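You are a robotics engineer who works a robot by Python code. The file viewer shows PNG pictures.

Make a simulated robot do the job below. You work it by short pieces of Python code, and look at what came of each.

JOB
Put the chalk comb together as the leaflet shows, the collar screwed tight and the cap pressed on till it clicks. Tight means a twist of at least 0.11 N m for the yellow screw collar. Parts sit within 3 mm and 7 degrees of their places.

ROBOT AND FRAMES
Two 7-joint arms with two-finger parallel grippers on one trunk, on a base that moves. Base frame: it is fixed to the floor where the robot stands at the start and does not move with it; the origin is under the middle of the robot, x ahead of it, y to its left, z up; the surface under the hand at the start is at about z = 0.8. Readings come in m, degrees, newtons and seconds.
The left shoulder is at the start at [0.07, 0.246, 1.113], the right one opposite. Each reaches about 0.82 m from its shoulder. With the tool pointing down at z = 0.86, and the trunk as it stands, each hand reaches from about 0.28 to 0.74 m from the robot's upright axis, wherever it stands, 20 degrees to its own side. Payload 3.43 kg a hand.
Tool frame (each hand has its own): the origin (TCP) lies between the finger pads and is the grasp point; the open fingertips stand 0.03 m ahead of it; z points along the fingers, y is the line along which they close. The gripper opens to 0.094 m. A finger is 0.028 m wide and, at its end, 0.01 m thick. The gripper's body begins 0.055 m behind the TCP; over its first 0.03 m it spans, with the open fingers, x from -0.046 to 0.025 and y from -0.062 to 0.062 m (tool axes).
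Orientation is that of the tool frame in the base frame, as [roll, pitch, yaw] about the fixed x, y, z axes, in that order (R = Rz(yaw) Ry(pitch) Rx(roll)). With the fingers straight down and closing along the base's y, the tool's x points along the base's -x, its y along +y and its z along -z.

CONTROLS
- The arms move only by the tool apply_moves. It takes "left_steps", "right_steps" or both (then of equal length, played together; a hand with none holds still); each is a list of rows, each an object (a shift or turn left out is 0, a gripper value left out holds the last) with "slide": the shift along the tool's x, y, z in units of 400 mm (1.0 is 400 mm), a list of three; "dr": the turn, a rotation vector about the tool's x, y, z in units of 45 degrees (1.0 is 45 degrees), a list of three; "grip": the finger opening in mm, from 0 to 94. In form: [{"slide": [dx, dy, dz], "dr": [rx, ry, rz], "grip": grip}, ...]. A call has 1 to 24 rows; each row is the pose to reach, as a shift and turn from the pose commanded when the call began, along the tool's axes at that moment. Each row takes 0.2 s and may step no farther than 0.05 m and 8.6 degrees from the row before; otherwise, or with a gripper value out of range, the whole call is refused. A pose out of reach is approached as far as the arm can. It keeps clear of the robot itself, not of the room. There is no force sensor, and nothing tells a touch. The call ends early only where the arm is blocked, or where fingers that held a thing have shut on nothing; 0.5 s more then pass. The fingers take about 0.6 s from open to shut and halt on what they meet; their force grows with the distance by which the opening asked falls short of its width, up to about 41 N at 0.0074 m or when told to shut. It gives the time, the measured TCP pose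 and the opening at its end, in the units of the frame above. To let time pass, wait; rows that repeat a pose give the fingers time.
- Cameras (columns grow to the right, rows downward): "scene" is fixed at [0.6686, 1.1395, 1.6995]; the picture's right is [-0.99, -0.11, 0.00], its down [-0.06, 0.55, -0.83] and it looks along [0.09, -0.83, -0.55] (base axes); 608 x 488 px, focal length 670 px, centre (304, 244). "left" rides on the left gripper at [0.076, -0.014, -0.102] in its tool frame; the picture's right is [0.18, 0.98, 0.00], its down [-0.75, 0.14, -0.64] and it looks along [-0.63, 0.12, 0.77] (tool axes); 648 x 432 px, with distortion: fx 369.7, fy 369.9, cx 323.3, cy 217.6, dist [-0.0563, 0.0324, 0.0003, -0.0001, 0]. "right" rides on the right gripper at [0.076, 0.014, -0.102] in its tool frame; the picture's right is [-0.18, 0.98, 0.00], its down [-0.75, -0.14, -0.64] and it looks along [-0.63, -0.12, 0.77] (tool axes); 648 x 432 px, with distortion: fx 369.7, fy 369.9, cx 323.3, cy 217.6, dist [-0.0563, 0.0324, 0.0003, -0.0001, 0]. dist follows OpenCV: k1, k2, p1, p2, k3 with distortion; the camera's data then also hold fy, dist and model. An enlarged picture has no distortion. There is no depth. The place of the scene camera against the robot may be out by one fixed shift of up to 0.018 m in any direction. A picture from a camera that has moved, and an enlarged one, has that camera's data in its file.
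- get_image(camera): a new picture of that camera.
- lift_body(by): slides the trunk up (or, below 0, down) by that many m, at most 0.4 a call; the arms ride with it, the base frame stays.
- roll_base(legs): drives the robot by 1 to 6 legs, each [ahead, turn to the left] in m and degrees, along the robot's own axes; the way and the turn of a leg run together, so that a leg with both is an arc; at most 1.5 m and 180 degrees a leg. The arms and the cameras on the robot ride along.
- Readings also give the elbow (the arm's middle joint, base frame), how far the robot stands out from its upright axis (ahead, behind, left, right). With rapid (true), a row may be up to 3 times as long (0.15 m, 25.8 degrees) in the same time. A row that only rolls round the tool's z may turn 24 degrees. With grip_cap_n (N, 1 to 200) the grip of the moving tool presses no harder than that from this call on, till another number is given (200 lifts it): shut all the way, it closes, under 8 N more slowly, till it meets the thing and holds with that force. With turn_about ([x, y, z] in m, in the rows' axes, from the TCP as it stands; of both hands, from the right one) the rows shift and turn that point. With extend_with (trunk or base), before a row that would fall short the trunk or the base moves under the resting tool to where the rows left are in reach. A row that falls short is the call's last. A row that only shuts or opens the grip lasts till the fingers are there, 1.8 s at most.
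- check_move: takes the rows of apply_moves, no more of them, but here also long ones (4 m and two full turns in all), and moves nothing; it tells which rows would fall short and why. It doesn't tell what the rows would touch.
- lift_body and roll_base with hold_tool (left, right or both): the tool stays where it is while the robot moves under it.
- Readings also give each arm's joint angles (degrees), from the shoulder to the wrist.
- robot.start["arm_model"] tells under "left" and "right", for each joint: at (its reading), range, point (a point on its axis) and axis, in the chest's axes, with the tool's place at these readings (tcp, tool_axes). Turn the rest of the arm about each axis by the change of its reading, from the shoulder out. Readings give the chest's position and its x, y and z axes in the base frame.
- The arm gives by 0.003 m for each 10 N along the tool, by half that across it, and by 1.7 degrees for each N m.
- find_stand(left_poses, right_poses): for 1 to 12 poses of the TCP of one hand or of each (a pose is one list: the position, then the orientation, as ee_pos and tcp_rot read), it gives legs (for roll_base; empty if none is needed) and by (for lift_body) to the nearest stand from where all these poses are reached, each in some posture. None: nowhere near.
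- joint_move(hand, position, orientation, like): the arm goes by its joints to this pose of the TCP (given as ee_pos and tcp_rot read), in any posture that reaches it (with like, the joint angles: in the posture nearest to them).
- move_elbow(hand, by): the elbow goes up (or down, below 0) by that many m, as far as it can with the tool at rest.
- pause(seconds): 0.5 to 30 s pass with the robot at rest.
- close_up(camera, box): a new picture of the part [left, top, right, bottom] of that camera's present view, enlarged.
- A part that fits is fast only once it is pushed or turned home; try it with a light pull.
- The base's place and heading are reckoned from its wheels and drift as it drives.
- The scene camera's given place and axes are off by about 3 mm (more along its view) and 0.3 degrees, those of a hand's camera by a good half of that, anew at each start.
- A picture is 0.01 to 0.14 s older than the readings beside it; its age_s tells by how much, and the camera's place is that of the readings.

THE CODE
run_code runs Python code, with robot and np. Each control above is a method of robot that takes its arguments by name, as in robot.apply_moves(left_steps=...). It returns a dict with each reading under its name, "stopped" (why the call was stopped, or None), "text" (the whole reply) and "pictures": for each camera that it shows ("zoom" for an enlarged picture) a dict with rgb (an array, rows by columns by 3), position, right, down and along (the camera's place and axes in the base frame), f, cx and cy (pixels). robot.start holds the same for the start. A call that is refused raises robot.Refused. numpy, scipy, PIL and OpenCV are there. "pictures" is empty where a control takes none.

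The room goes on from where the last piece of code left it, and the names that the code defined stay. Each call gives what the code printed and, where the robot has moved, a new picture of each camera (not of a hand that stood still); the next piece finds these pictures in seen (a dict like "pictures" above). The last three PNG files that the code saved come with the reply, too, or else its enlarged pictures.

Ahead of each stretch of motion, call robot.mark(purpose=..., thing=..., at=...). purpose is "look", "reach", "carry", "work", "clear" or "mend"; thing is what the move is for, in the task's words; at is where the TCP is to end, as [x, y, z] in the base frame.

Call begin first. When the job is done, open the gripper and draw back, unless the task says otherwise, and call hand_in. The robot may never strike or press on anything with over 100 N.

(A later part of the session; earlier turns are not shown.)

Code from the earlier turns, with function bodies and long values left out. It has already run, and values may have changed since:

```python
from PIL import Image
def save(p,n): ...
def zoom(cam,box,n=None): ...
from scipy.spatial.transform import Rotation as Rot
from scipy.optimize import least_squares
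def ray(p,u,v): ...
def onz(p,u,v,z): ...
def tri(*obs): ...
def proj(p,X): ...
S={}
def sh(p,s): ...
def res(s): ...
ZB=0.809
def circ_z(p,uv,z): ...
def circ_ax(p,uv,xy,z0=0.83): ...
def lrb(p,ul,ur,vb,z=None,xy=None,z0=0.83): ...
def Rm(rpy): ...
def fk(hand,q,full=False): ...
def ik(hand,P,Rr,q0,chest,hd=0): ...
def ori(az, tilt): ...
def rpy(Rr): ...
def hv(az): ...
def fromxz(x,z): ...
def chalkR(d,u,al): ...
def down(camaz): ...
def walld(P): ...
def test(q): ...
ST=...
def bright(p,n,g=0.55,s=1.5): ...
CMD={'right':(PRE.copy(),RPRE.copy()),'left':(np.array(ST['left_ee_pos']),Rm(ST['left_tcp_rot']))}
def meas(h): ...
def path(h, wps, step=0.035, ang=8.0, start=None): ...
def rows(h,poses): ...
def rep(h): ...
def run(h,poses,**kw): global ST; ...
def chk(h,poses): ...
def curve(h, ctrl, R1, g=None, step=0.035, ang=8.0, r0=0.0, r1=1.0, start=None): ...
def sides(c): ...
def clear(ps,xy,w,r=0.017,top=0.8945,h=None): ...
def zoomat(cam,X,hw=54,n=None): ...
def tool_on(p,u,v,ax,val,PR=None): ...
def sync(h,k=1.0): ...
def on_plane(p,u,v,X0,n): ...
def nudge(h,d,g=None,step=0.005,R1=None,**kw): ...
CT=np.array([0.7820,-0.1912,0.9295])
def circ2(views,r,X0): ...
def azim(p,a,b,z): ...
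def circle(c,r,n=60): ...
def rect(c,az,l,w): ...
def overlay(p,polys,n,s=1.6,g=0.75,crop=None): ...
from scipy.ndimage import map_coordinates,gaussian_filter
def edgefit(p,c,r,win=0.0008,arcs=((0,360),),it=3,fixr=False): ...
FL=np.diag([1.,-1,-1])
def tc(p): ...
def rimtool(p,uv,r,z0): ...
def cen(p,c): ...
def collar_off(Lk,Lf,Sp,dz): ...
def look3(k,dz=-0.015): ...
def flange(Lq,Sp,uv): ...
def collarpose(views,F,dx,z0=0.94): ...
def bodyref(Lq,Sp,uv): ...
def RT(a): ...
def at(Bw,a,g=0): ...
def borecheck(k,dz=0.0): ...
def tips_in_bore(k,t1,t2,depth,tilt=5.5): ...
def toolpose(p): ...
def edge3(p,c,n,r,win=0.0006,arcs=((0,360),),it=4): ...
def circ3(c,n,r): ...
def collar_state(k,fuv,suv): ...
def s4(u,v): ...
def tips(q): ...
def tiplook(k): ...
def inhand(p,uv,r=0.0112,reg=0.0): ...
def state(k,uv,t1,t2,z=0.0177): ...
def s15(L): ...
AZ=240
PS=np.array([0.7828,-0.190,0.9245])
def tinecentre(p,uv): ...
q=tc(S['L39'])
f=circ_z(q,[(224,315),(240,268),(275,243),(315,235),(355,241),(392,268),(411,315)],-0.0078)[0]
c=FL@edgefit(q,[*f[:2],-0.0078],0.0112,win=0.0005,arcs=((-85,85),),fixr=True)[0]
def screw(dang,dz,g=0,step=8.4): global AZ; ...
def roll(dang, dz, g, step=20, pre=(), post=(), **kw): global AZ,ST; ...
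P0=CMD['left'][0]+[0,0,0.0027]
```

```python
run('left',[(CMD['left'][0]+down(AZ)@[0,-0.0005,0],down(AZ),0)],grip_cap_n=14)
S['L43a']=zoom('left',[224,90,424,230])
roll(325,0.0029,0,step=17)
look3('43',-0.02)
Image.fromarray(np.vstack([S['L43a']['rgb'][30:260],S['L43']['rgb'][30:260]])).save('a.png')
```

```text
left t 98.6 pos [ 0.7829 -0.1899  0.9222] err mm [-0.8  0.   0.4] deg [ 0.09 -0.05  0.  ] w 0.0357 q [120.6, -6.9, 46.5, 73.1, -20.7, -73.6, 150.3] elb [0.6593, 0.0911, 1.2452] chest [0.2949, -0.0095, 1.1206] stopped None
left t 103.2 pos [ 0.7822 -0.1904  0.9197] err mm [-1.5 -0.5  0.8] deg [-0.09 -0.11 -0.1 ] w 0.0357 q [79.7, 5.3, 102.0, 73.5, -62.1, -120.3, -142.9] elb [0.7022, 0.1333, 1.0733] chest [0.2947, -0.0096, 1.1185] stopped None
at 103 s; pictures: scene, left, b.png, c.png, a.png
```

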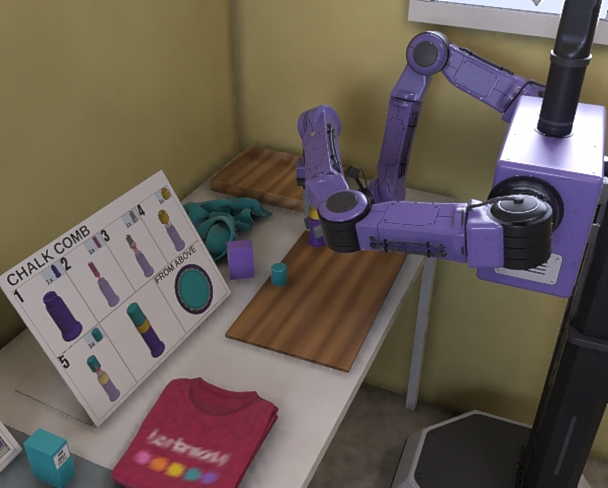

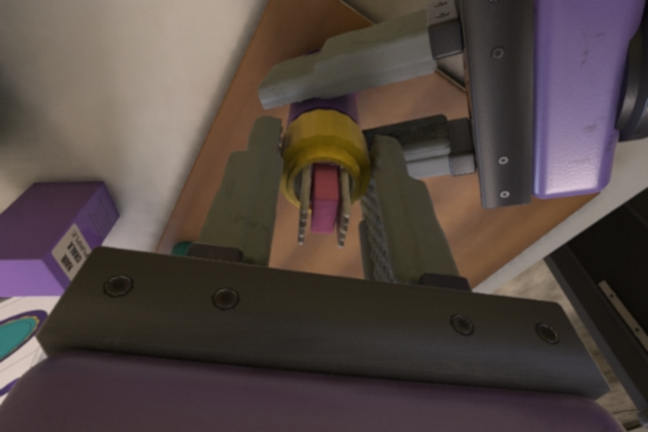

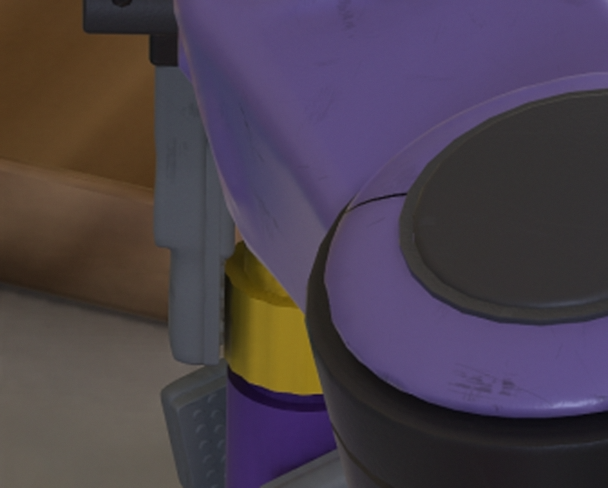

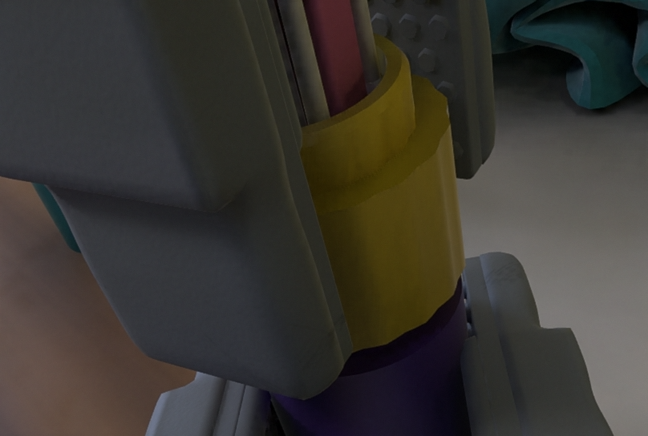

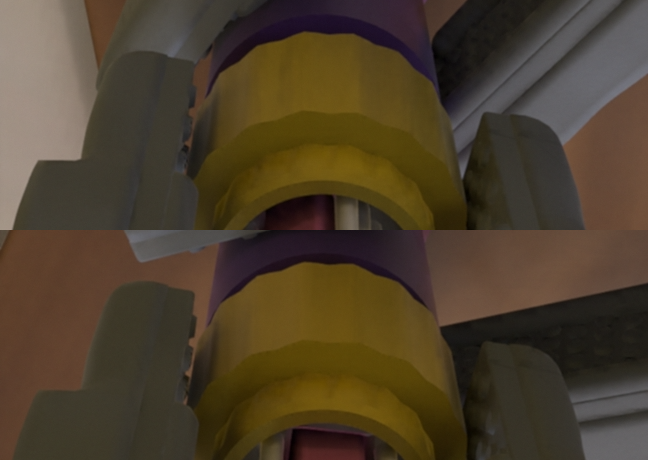

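```python
P0=CMD['left'][0]+[-0.0003,0,0.0003]
run('left',[(P0,down(AZ),48),(P0,down(AZ),48)])
ok=roll(-325,0,48,step=22)
S['S44a']=zoomat('scene',CT+[0,0,-0.02],28)
if ok:
    run('left',[(CMD['left'][0],down(AZ),0)],grip_cap_n=14)
    S['L44a']=zoom('left',[224,90,424,230])
    roll(325,0.0028,0,step=17)
look3('44',-0.02);save(S['S44a'],'b.png')
Image.fromarray(np.vstack([S['L44a']['rgb'][30:260],S['L44']['rgb'][30:260]])).save('a.png')
```

```text
left t 103.9 pos [ 0.7822 -0.1905  0.9196] err mm [-1.2 -0.6  0.4] deg [-0.09 -0.11 -0.2 ] w 0.0478 q [79.7, 5.3, 102.0, 73.4, -62.1, -120.2, -142.9] elb [0.7022, 0.1333, 1.0733] chest [0.2947, -0.0097, 1.1185] stopped None
left t 107.5 pos [ 0.7831 -0.1893  0.9194] err mm [-0.3  0.6  0.2] deg [-0.01 -0.22  0.1 ] w 0.0478 q [119.6, -6.3, 47.4, 73.1, -22.4, -73.8, 151.2] elb [0.6586, 0.0932, 1.2423] chest [0.2951, -0.0089, 1.1206] stopped None
left t 108.9 pos [ 0.7827 -0.1895  0.9192] err mm [-0.7  0.4  0. ] deg [-0.05 -0.09  0.  ] w 0.0351 q [119.6, -6.4, 47.5, 73.1, -22.4, -73.8, 151.1] elb [0.6604, 0.0898, 1.2428] chest [0.295, -0.0091, 1.1205] stopped None
left t 113.5 pos [ 0.7824 -0.1896  0.9166] err mm [-1.   0.3  0.2] deg [ 0.22 -0.18 -0.  ] w 0.0351 q [79.4, 5.1, 101.6, 73.1, -62.6, -119.9, -143.1] elb [0.7027, 0.1336, 1.0724] chest [0.295, -0.0089, 1.1208] stopped None
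at 113 s; pictures: scene, c.png, b.png, a.png
```

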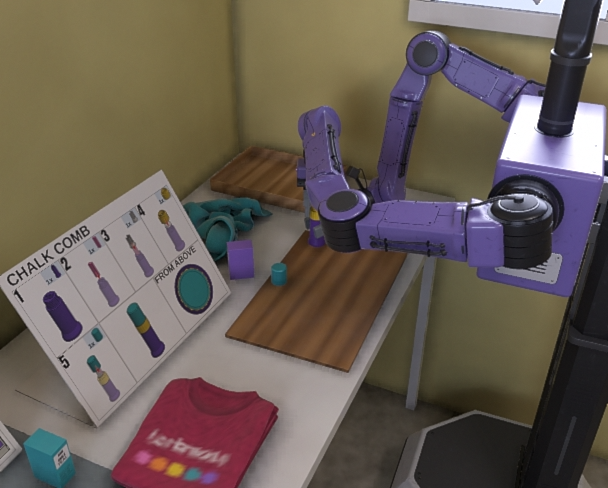

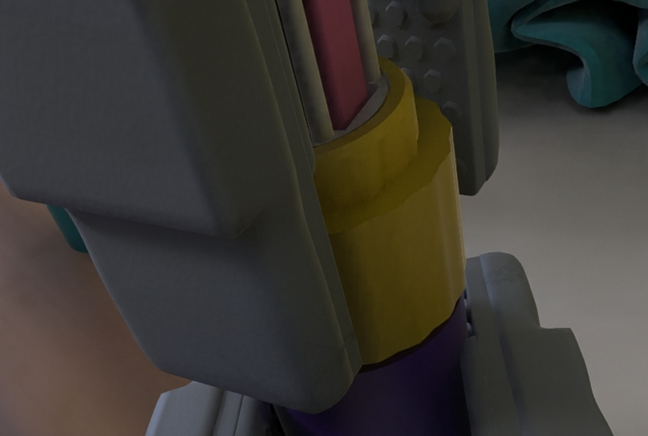

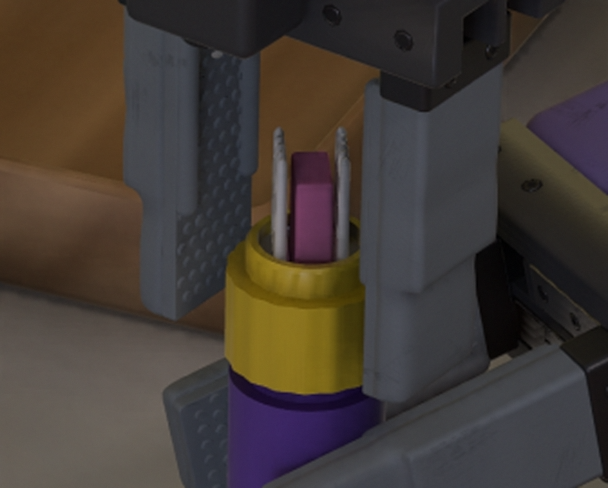

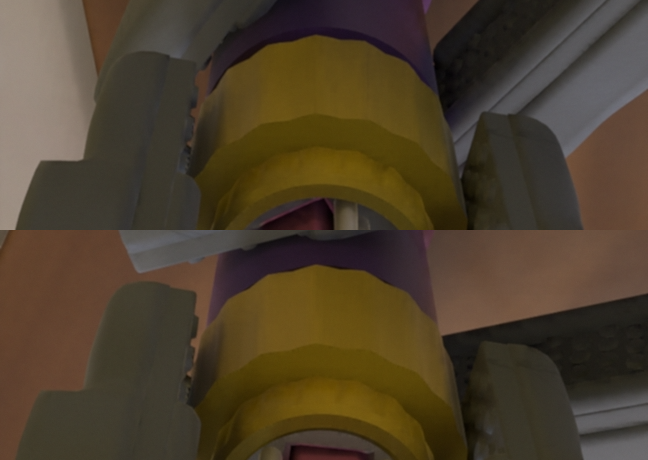

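```python
P0=CMD['left'][0]
run('left',[(P0,down(AZ),48),(P0,down(AZ),48)])
ok=roll(-285,0,48,step=22)
def ribphase(p):
    # radius of the collar's shoulder edge against angle, in the tool frame -> phase of the ribs
    q=tc(p); c,r,e=edgefit(q,[-0.0002,-0.0002,-0.0152],0.018,win=0.0012,arcs=((-56,56),),fixr=True)
    im=gaussian_filter(np.sqrt(p['rgb'].astype(float)).sum(2),1); th=np.radians(np.arange(-45,45,0.5)); out=[]
    for t in th:
        rr=0.018+np.linspace(-.0008,.0008,65); w=proj(q,c+np.outer(rr,[np.cos(t),np.sin(t),0]))
        out.append(rr[np.argmax(gaussian_filter(abs(np.gradient(map_coordinates(im,[w[:,1],w[:,0]],order=1))),2))])
    out=np.array(out);out-=np.polyval(np.polyfit(th,out,2),th)
    return [(n,round(abs((out*np.exp(1j*n*th)).mean())*2e3,2),round(np.degrees(np.angle((out*np.exp(1j*n*th)).mean()))/n,1)) for n in(20,)]
print(ribphase(S['L44a']),ribphase(S['L44']),ribphase(S['L43a']),ribphase(S['L43']))
if ok:
    run('left',[(CMD['left'][0],down(AZ),0)],grip_cap_n=14)
    S['L45a']=zoom('left',[224,90,424,230])
    roll(100,0.0009,0,step=14)
look3('45',-0.02)
print(ribphase(S['L45a']),ribphase(S['L45']),AZ)
Image.fromarray(np.vstack([S['L45a']['rgb'][30:260],S['L45']['rgb']])).save('a.png')
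```

```text
left t 114.2 pos [ 0.7824 -0.1897  0.9165] err mm [-1.   0.2  0.1] deg [ 0.22 -0.18 -0.  ] w 0.0482 q [79.4, 5.1, 101.6, 73.1, -62.6, -119.9, -143.2] elb [0.7027, 0.1336, 1.0724] chest [0.295, -0.009, 1.1208] stopped None
left t 117.4 pos [ 0.7831 -0.1904  0.9164] err mm [-0.3 -0.5  0. ] deg [ 0.13 -0.06  0.3 ] w 0.0482 q [114.4, -2.5, 54.6, 73.0, -30.6, -78.8, 117.2] elb [0.675, 0.1069, 1.2228] chest [0.2942, -0.0082, 1.1183] stopped None
[(20, np.float64(0.16), np.float64(-6.0))] [(20, np.float64(0.16), np.float64(-5.8))] [(20, np.float64(0.15), np.float64(-1.4))] [(20, np.float64(0.15), np.float64(-1.7))]
left t 118.6 pos [ 0.7828 -0.1899  0.9173] err mm [-0.6  0.   0.9] deg [-0. -0.  0.] w 0.0355 q [114.6, -2.4, 54.6, 73.3, -30.6, -78.6, 116.9] elb [0.6748, 0.1057, 1.2242] chest [0.2941, -0.008, 1.1183] stopped None
left t 120.8 pos [ 0.7843 -0.1906  0.9157] err mm [ 0.9 -0.7  0.2] deg [-0.2  -0.03 -0.  ] w 0.0355 q [100.8, 4.4, 73.3, 73.3, -46.9, -93.4, 28.7] elb [0.6985, 0.1313, 1.1677] chest [0.294, -0.0096, 1.121] stopped None
[(20, np.float64(0.18), np.float64(8.8))] [(20, np.float64(0.15), np.float64(7.5))] 100
at 121 s; pictures: scene, left, b.png, c.png, a.png
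```

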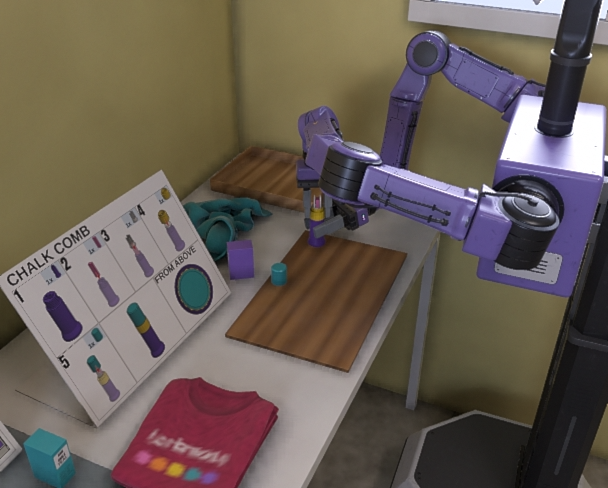

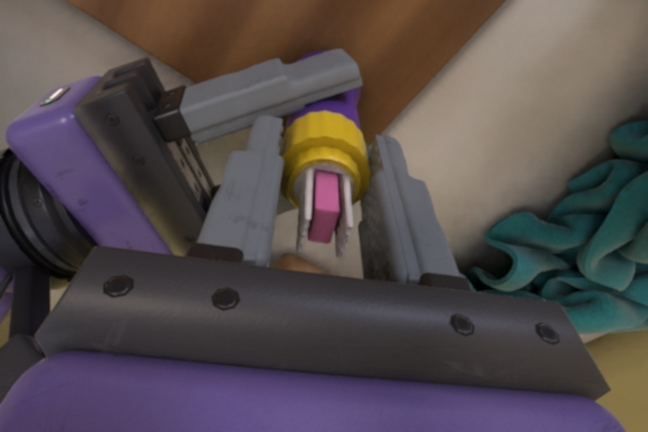

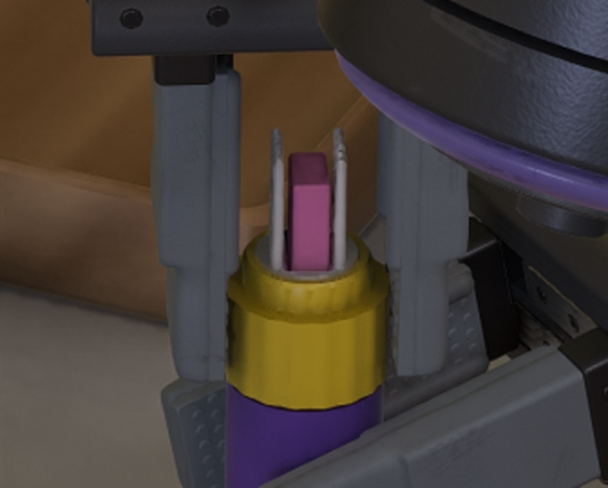

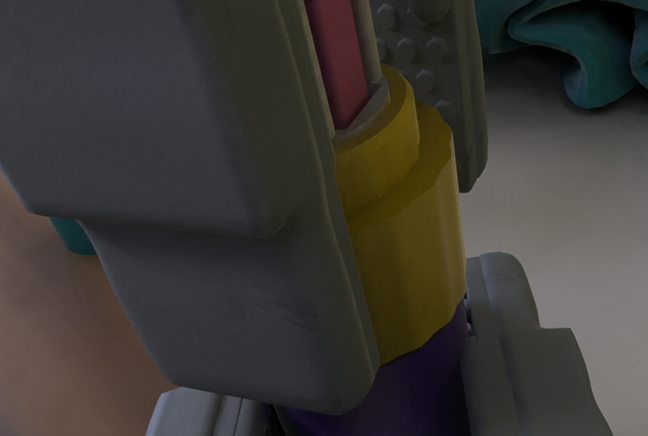

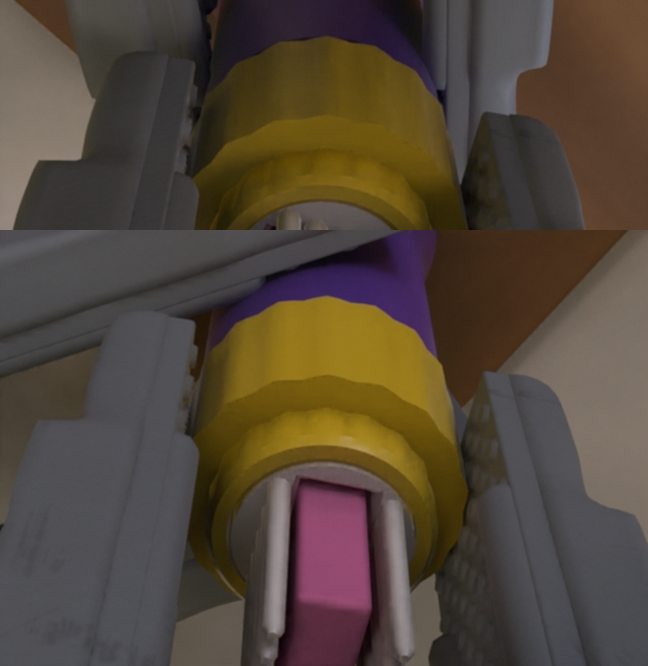

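```python
ph0=ribphase(S['L45'])[0][2]; ims=[S['L45']['rgb'][50:200]]
for i in range(5):
    ok=roll(27,0.00025,0,step=14)
    p=zoom('left',[224,90,424,230]); ph=ribphase(p); d=(ph[0][2]-ph0+9)%18-9; print(AZ,ph,d); ims.append(p['rgb'][50:200]); ph0=ph[0][2]
    if abs(d)>2.0 or not ok: break
look3('46',-0.02)
Image.fromarray(np.vstack(ims[:-1]+[S['L46']['rgb'][50:]])).save('a.png'); print(meas('right'))
```

```text
left t 121.9 pos [ 0.7827 -0.1892  0.9163] err mm [-0.7  0.7  1.1] deg [-0.03 -0.1   0.2 ] w 0.0354 q [98.4, 5.3, 77.0, 73.6, -49.1, -96.7, 3.8] elb [0.7036, 0.1363, 1.1523] chest [0.2945, -0.0085, 1.1167] stopped None
73 [(20, np.float64(0.12), np.float64(-4.0))] 6.5
(array([ 0.7737, -0.197 ,  0.8602]), array([[ 0.1689,  0.568 ,  0.8055],
       [ 0.1183, -0.8231,  0.5555],
       [ 0.9785,  0.0014, -0.2062]]))
at 122 s; pictures: scene, left, b.png, c.png, a.png
```

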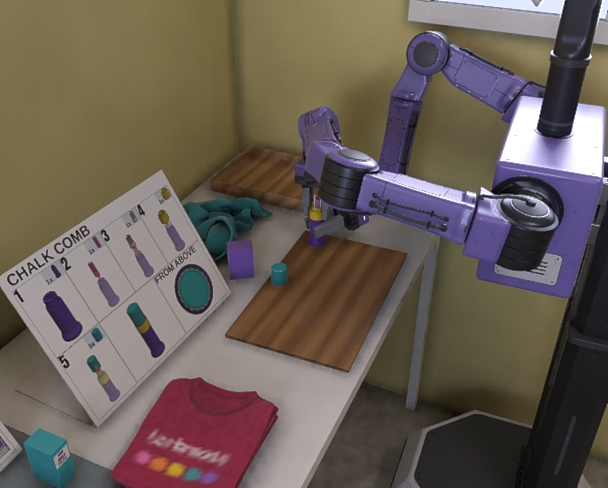

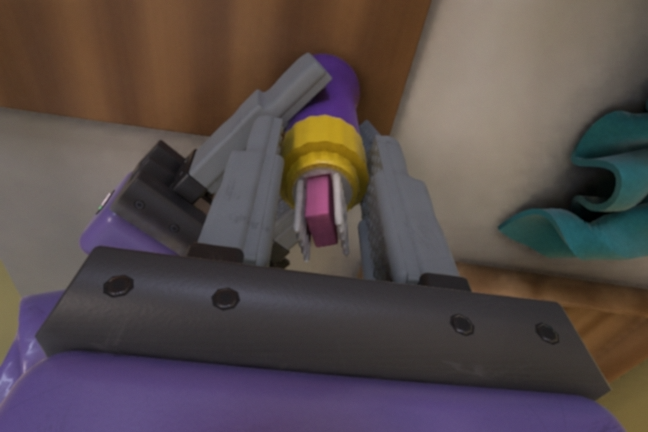

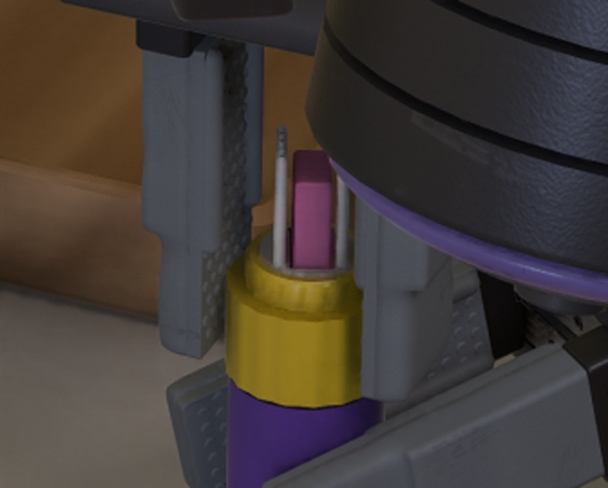

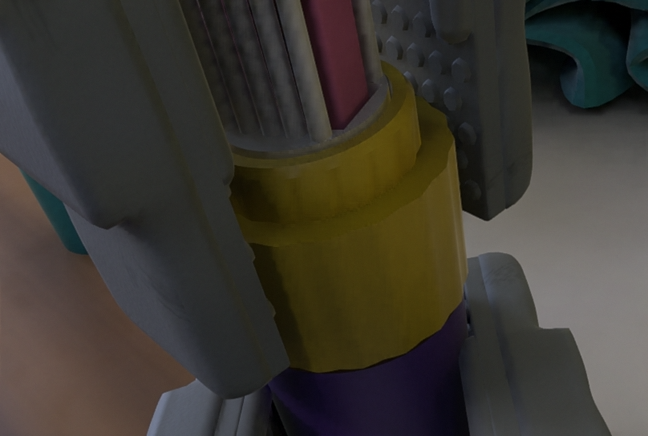

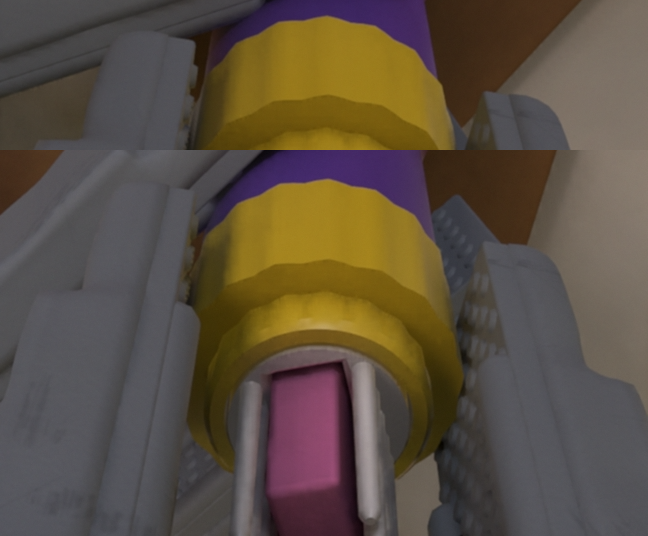

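```python
def ribphase(p,show=False):
    q=tc(p); best=None
    for x0 in (-0.003,-0.0015,0,0.0015):
        c,r,e=edgefit(q,[x0,-0.0002,-0.0362],0.018,win=0.0012,arcs=((-48,48),),fixr=True)
        if best is None or e<best[1]: best=(c,e)
    c=best[0]
    rgb=p['rgb'].astype(float); im=gaussian_filter(rgb[...,1]-rgb[...,2],1); th=np.radians(np.arange(-45,45,0.5)); out=[]
    for t in th:
        rr=0.018+np.linspace(-.003,.003,161); w=proj(q,c+np.outer(rr,[np.cos(t),np.sin(t),0]))
        out.append(rr[np.argmax(gaussian_filter(-np.gradient(map_coordinates(im,[w[:,1],w[:,0]],order=1)),2))])
    pts=c[:2]+np.array(out)[:,None]*np.stack([np.cos(th),np.sin(th)],1)
    o=least_squares(lambda k:(np.linalg.norm(pts-k,axis=1)-0.018)*1000,c[:2],x_scale=1e-3); a=np.arctan2(*(pts-o.x).T[::-1]); z=(o.fun*np.exp(20j*a)).mean()
    return (o.x*1000).round(1),round(abs(z)*2,2),round(np.degrees(np.angle(z))/20,1)
print([ribphase(S[k]) for k in('L45a','L45','L46')])
roll(25,0.0,0,step=9)
look3('47',-0.02);print(ribphase(S['L47']),meas('right')[0])
Image.fromarray(np.vstack([S['L46']['rgb'][50:200],S['L47']['rgb'][50:]])).save('a.png')
Image.fromarray((255*(np.hstack([S[k]['rgb'][40:400,240:500] for k in('R45','R46','R47')])/255.)**0.6).astype(np.uint8)).resize((1170,540),Image.BICUBIC).save('c.png')
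```

```text
[(array([-0.3, -0.2]), np.float64(0.13), np.float64(6.9)), (array([-0.3, -0.2]), np.float64(0.15), np.float64(7.1)), (array([-2.1, -0.2]), np.float64(0.15), np.float64(5.8))]
left t 123.0 pos [ 0.7827 -0.1892  0.9166] err mm [-0.7  0.7  1.4] deg [-0.12 -0.43  0.5 ] w 0.0357 q [95.6, 5.9, 81.2, 73.8, -51.7, -100.6, -18.5] elb [0.7064, 0.1394, 1.1413] chest [0.2948, -0.0096, 1.1155] stopped None
(array([-1.4, -0.3]), np.float64(0.15), np.float64(-8.7)) [ 0.7731 -0.1967  0.8595]
at 123 s; pictures: scene, left, b.png, a.png, c.png
```

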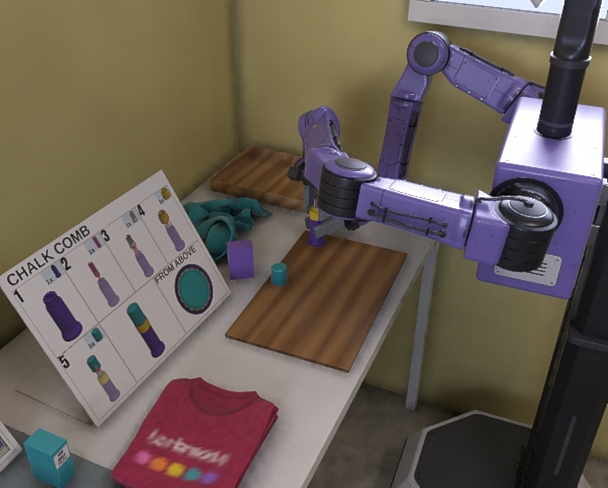

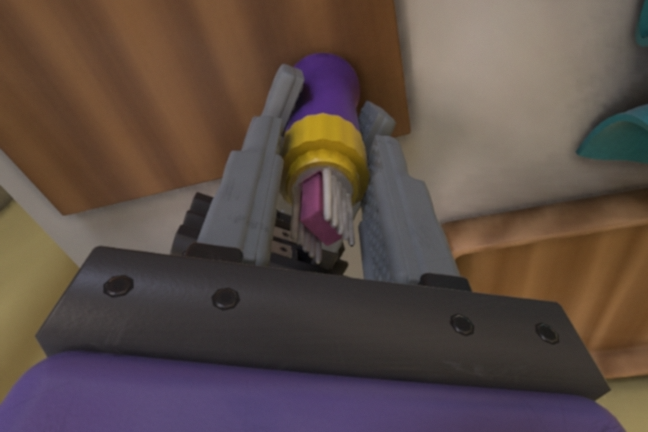

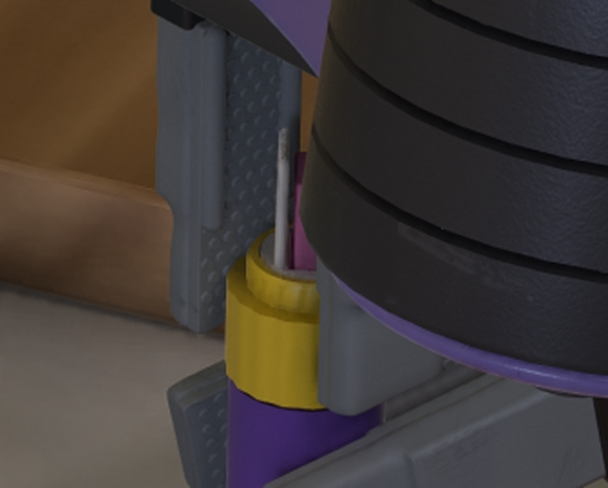

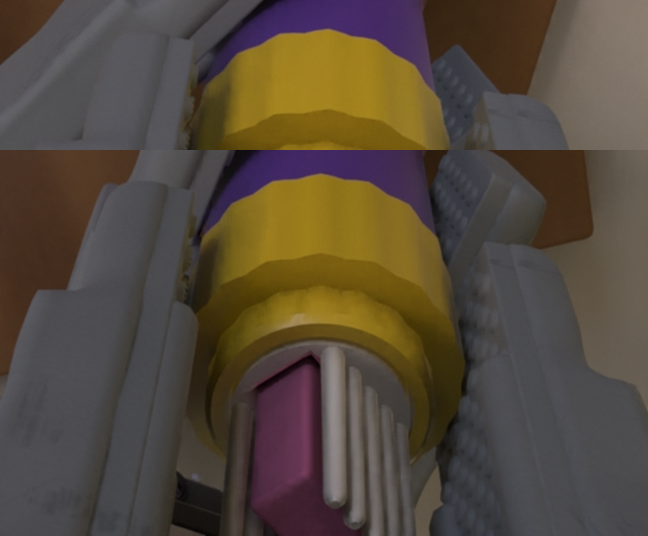

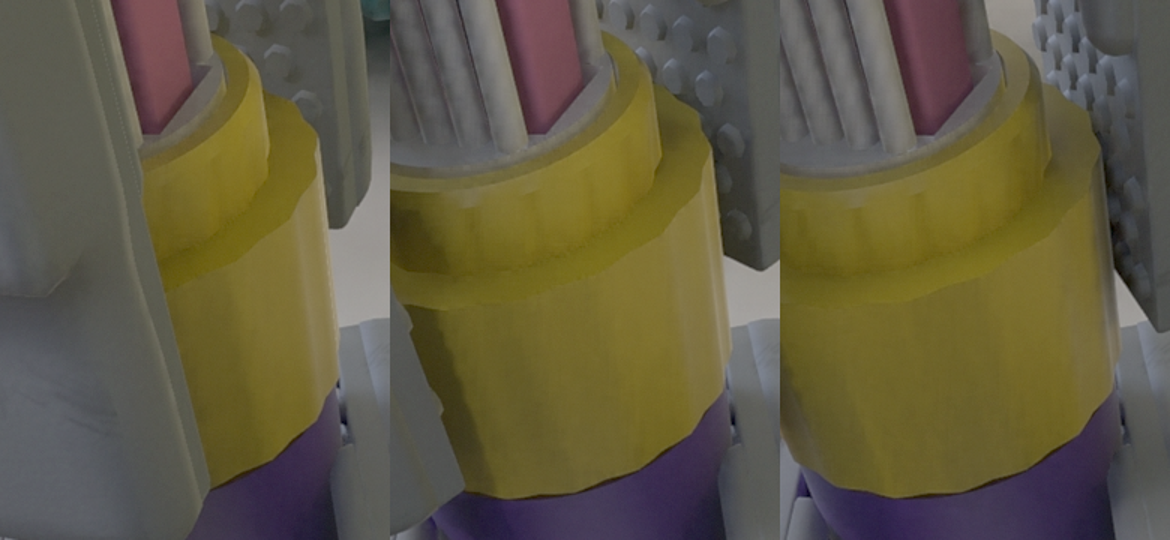

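```python
roll(10,0.0,0,step=5)
look3('48',-0.02);print(ribphase(S['L47']),ribphase(S['L48']),meas('right')[0],ST['right_tcp_rot'])
Image.fromarray((255*(np.hstack([S[k]['rgb'][40:400,200:500] for k in('R47','R48')])/255.)**0.6).astype(np.uint8)).resize((1080,648),Image.BICUBIC).save('c.png')
```

```text
left t 123.9 pos [ 0.7825 -0.1897  0.9166] err mm [-0.9  0.2  1.4] deg [-0.24 -0.18  0.1 ] w 0.0355 q [92.8, 6.1, 84.1, 73.6, -53.8, -102.8, -27.7] elb [0.7053, 0.136, 1.1311] chest [0.2949, -0.0096, 1.1204] stopped None
(array([-1.4, -0.3]), np.float64(0.15), np.float64(-8.7)) (array([-0.4, -0.2]), np.float64(0.15), np.float64(0.9)) [ 0.7735 -0.1963  0.8595] [179.0, -78.0, 35.7]
at 124 s; pictures: scene, left, a.png, b.png, c.png
```

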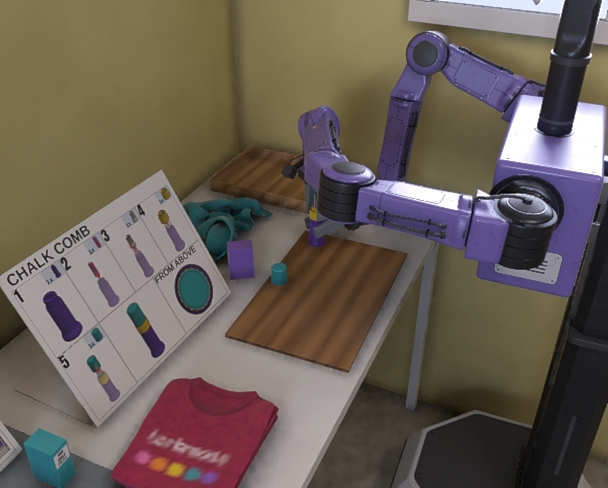

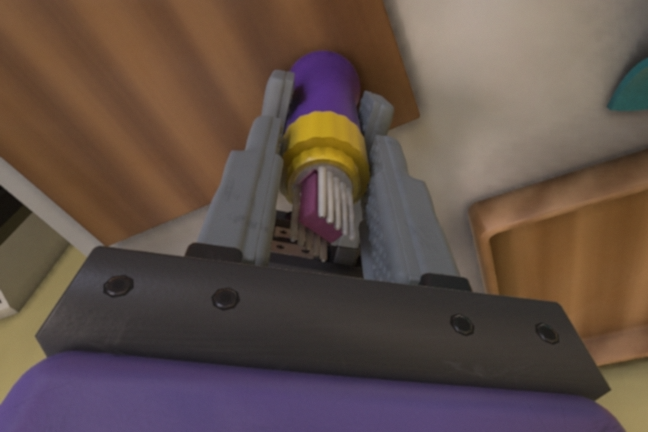

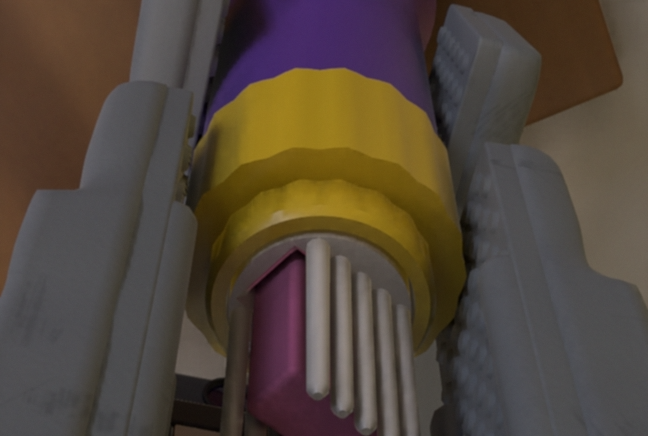

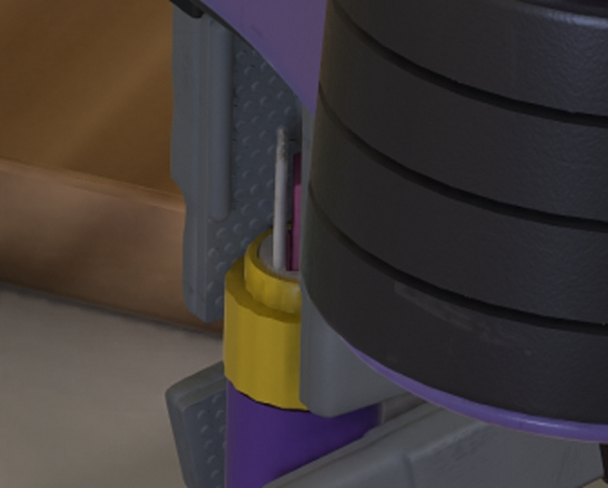

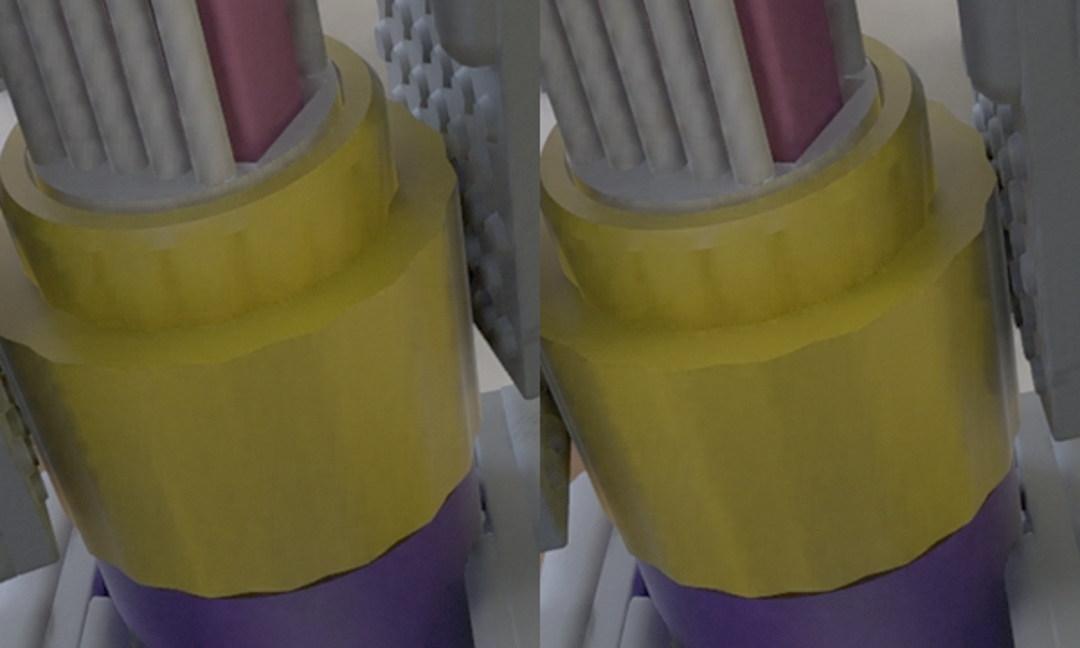

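```python
AXC=CMD['left'][0].copy();print(AXC)
CAP=np.array([0.8497,-0.0252,ZB]); RCP=down(195)
P0=AXC+[0,0,0.001]
robot.mark(purpose='clear',thing='yellow screw collar',at=(P0+[0,0,0.065]).tolist())
ok=run('left',path('left',[(P0,down(AZ),50),(P0,down(AZ),52),(P0+[0,0,0.065],down(AZ),52,0.018)]))
robot.mark(purpose='reach',thing='teal cap',at=(CAP+[0,0,0.042]).tolist())
ps=curve('left',[CMD['left'][0]+[0.01,0.03,0.025],CAP+[-0.01,-0.01,0.19],CAP+[0,0,0.086]],RCP,52,step=0.02,ang=8.3,r0=0.0,r1=0.85)
r=chk('left',ps)
if ok and 'every row' in r['text']: run('left',ps)
S['L49']=zoomat('left',CAP+[0,0,0.025],90,'a.png')
S['S49']=zoomat('scene',CAP+[0.02,0,0.05],55,'b.png')
S['R49']=zoom('right',[150,0,450,200],'c.png')
```

```text
[ 0.7834 -0.1899  0.9152]
left t 125.5 pos [ 0.7824 -0.1884  0.9831] err mm [-1.   1.5  1.9] deg [-0.24 -0.18 -0.  ] w 0.0515 q [99.9, 6.2, 86.0, 73.0, -44.9, -109.2, -25.3] elb [0.7026, 0.14, 1.1694] chest [0.2939, -0.0088, 1.1192] stopped None
every row is in reach
left t 130.5 pos [ 0.8507 -0.0263  0.894 ] err mm [ 1.  -1.1 -1. ] deg [ 0.05 -0.19  0.  ] w 0.0515 q [117.3, 23.1, 47.5, 89.3, -41.0, -73.4, 99.8] elb [0.6911, 0.2381, 1.2242] chest [0.2939, -0.0086, 1.1187] stopped None
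at 130 s; pictures: scene, left, a.png, b.png, c.png
```

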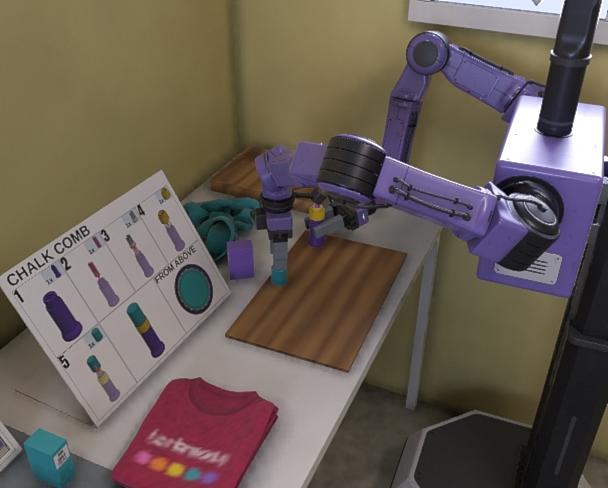

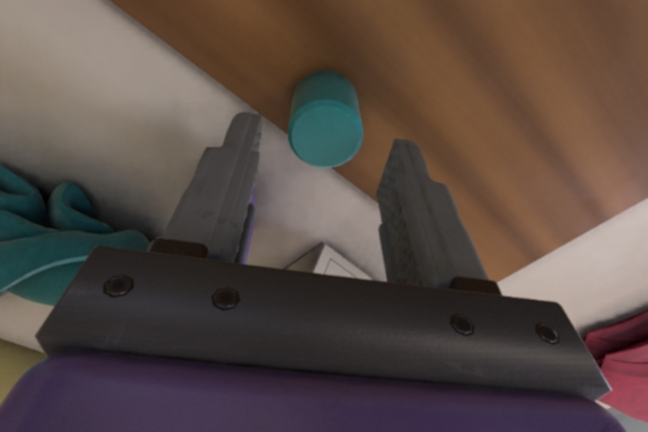

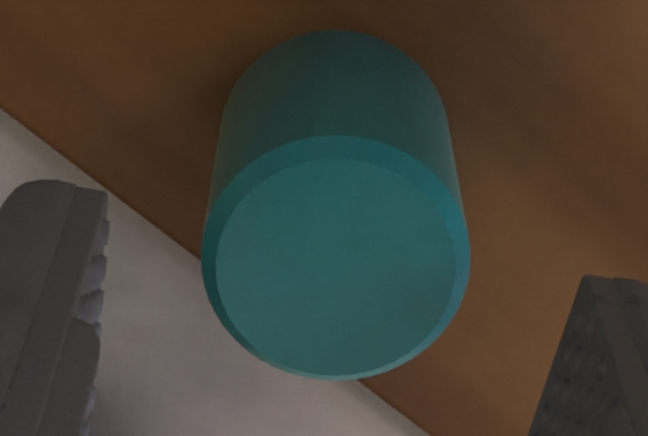

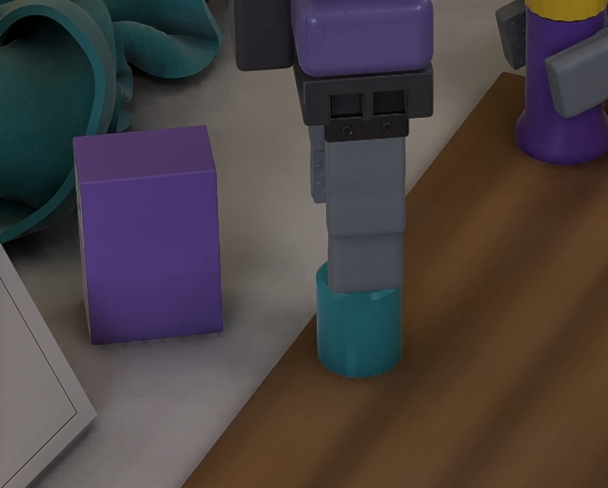

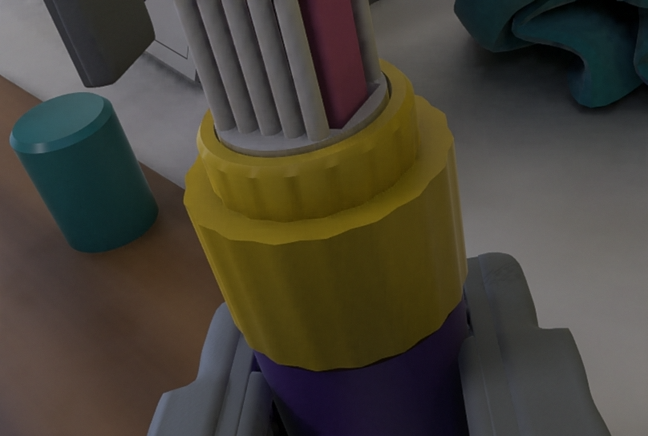

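```python
def capfit(p,uv,z0,arcs=((0,360),)):
    q=tc(p); f=circ_z(q,uv,-z0)[0]; c,rr,e=edgefit(q,[*f[:2],-z0],f[2],win=0.0005,arcs=arcs)
    c2=FL@(q['position']+(c-q['position'])*0.017/rr); print(FL@c*1000,round(rr*1000,2),e,c2*1000); return FL@c,c2
c,c2=capfit(S['L49'],[(201,258),(235,180),(335,135),(435,182),(471,258),(430,342),(330,380),(240,345)],0.049)
P0=CMD['left'][0]+RCP@[c[0]+0.0003,c[1]-0.0002,0]; PCp=np.r_[P0[:2],0.851]
run('left',path('left',[(np.r_[P0[:2],0.882],RCP,49,0.015),(np.r_[P0[:2],0.857],RCP,44,0.013),(PCp,RCP,44,0.006)]))
S['L50']=zoom('left',[224,90,424,230],'a.png')
S['S50']=zoomat('scene',CAP+[0,0,0.025],28,'b.png')
```

```text
[ 0.5283  1.1035 49.    ] 17.0 0.025 [ 0.536   1.102  48.9848]
left t 131.6 pos [ 0.8479 -0.0241  0.8511] err mm [-0.8  0.4  0.1] deg [ 0.05 -0.19  0.  ] w 0.0455 q [112.6, 22.3, 46.2, 88.5, -45.8, -68.4, 99.4] elb [0.6998, 0.2283, 1.2067] chest [0.294, -0.0087, 1.1191] stopped None
at 132 s; pictures: scene, left, a.png, b.png
```

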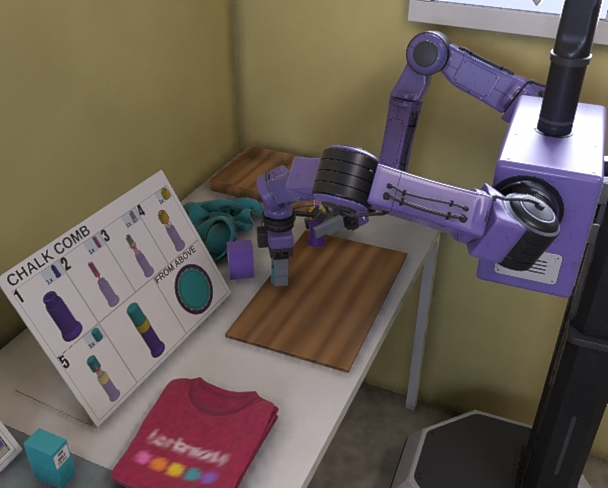

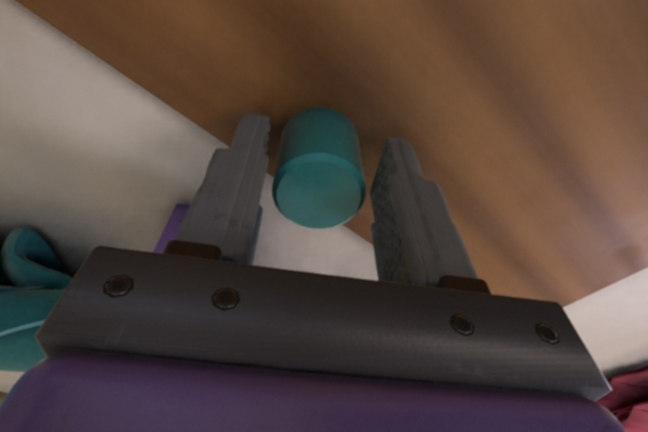

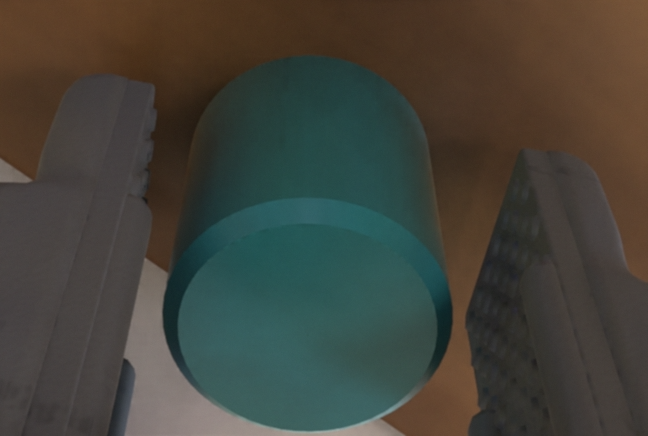

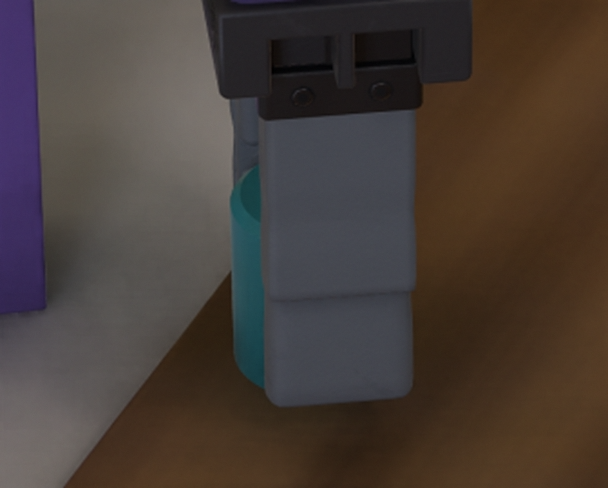

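```python
UVC=[(163,318),(200,240),(308,197),(415,240),(453,320),(425,385),(195,390)]
c,c2=capfit(S['L50'],UVC,0.0055,arcs=((-130,130),))
P0=CMD['left'][0]+RCP@[(c[0]+0.0003)*0.8,(c[1]-0.0002)*0.8,0]
ok=run('left',[(P0,RCP,41),(P0,RCP,0)],grip_cap_n=32)
S['L51']=zoom('left',[224,90,424,230]);UVC=[(u+8,v) for u,v in UVC]
c,c2=capfit(S['L51'],UVC,0.0055,arcs=((-70,70),))
AZ=215;RCI=down(AZ);PT=np.array([0.7832,-0.190,0.990])
ps=curve('left',[P0+[0,0,0.15],PT+[0.025,0.06,0.045],PT+[0,0,0.006]],RCI,0,step=0.02,r0=0.2,r1=0.9)+[(PT,RCI,0)]
r=chk('left',ps)
if ok and 0.031<ST['left_gripper_width']<0.036 and 'every row' in r['text']:
    robot.mark(purpose='carry',thing='teal cap',at=[0.783,-0.190,0.950])
    run('left',ps)
S['L52']=zoom('left',[224,60,424,230],'a.png')
S['S52']=zoomat('scene',CT+[0,0,0.005],32,'b.png')
```

```text
[-0.5133 -1.2358  5.5   ] 16.91 0.025 [-0.9502 -1.1641  6.1029]
left t 132.5 pos [ 0.8493 -0.0239  0.8516] err mm [0.2 1.7 0.6] deg [ 0.05 -0.19  0.  ] w 0.0332 q [112.4, 22.1, 46.2, 88.2, -45.7, -68.5, 99.2] elb [0.704, 0.2289, 1.2091] chest [0.294, -0.0086, 1.119] stopped None
[-1.1079  0.4396  5.5   ] 17.39 0.039 [0.6784 0.1108 3.0534]
every row is in reach
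left t 136.2 pos [ 0.7827 -0.1899  0.9895] err mm [-0.5  0.1 -0.5] deg [-0.08 -0.06  0.1 ] w 0.0332 q [124.3, -3.3, 53.3, 72.0, -18.3, -84.5, 129.8] elb [0.6551, 0.1087, 1.2647] chest [0.294, -0.0086, 1.1192] stopped None
at 136 s; pictures: scene, left, a.png, b.png
```

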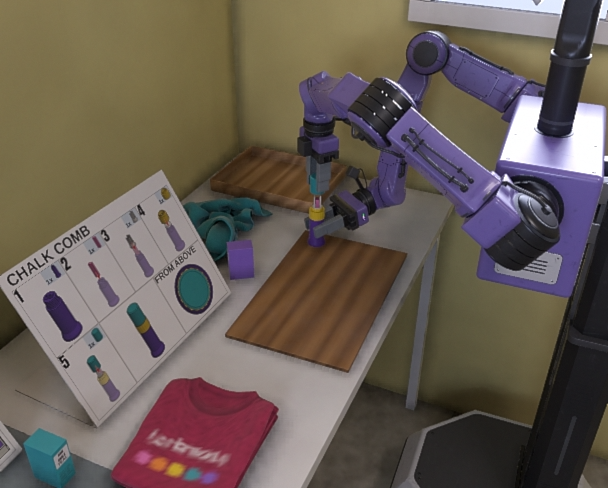

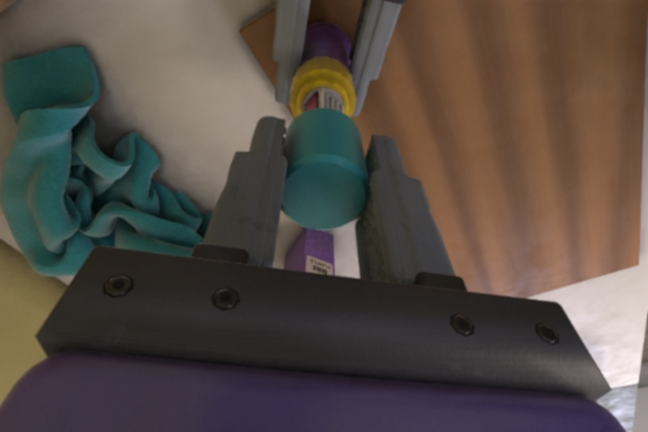

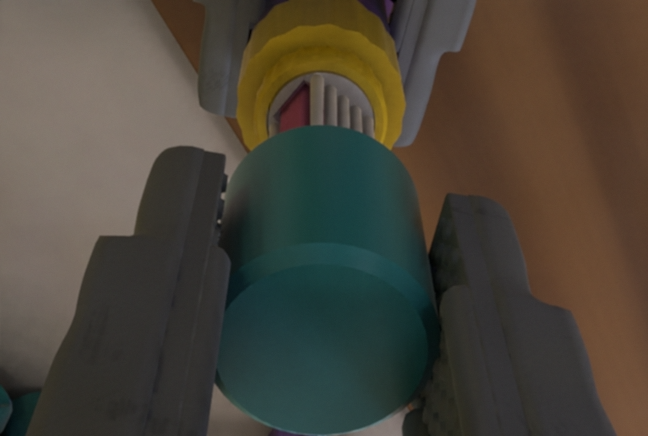

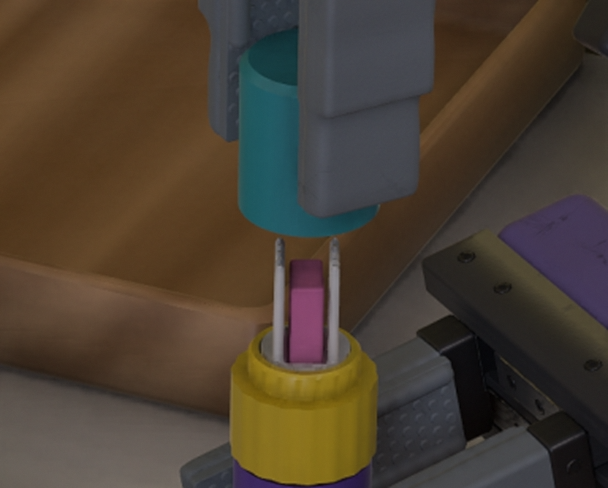

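```python
Lq,Sp=S['L52'],S['S52']
def both(Lq,Sp,luv,slrb,z,r,larc=(150,280)):
    a=edgefit(Lq,np.r_[least_squares(lambda q:[(np.linalg.norm(onz(Lq,u,v,z)[:2]-q)-r)*1000 for u,v in luv],[0.782,-0.19],x_scale=1e-3).x,z],r,win=0.0005,arcs=(larc,),fixr=True)
    b=np.r_[lrb(Sp,*slrb,z)[:2],z]
    X,e=tri(cen(Lq,a[0]),cen(Sp,b));print(a,b,X,e);return X
Cb=both(Lq,Sp,[(232,175),(270,137),(325,125),(380,143),(415,185)],(239,381,235),0.947,0.017)
Kr=both(Lq,Sp,[(267,125),(285,85),(322,72),(360,88),(375,125)],(259,352,364),0.908,0.0112)
d=Kr-Cb;print(d*1000)
if np.linalg.norm(d[:2])<0.003:
    P0=CMD['left'][0]+np.r_[d[:2],0]
    run('left',path('left',[(P0-[0,0,0.008],RCI,0,0.009),(P0+[0,0,d[2]+0.003],RCI,0,0.006)]))
look3('53',-0.012)
```

```text
(array([ 0.7824, -0.1888,  0.947 ]), 0.017, 0.027) [ 0.7818 -0.1936  0.947 ] [ 0.7815 -0.1897  0.9493] [0.02, 0.02]
(array([ 0.7827, -0.1887,  0.908 ]), 0.0112, 0.054) [ 0.7825 -0.1936  0.908 ] [ 0.7821 -0.1894  0.9105] [0.14, 0.14]
[  0.533    0.2129 -38.7962]
left t 137.8 pos [ 0.7827 -0.1907  0.9552] err mm [-1.  -0.9  1. ] deg [-0.08 -0.06  0.1 ] w 0.0332 q [121.9, -4.2, 50.9, 73.2, -21.2, -79.1, 128.3] elb [0.659, 0.1055, 1.2558] chest [0.294, -0.0087, 1.1192] stopped None
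at 138 s; pictures: scene, left, a.png, b.png, c.png
```

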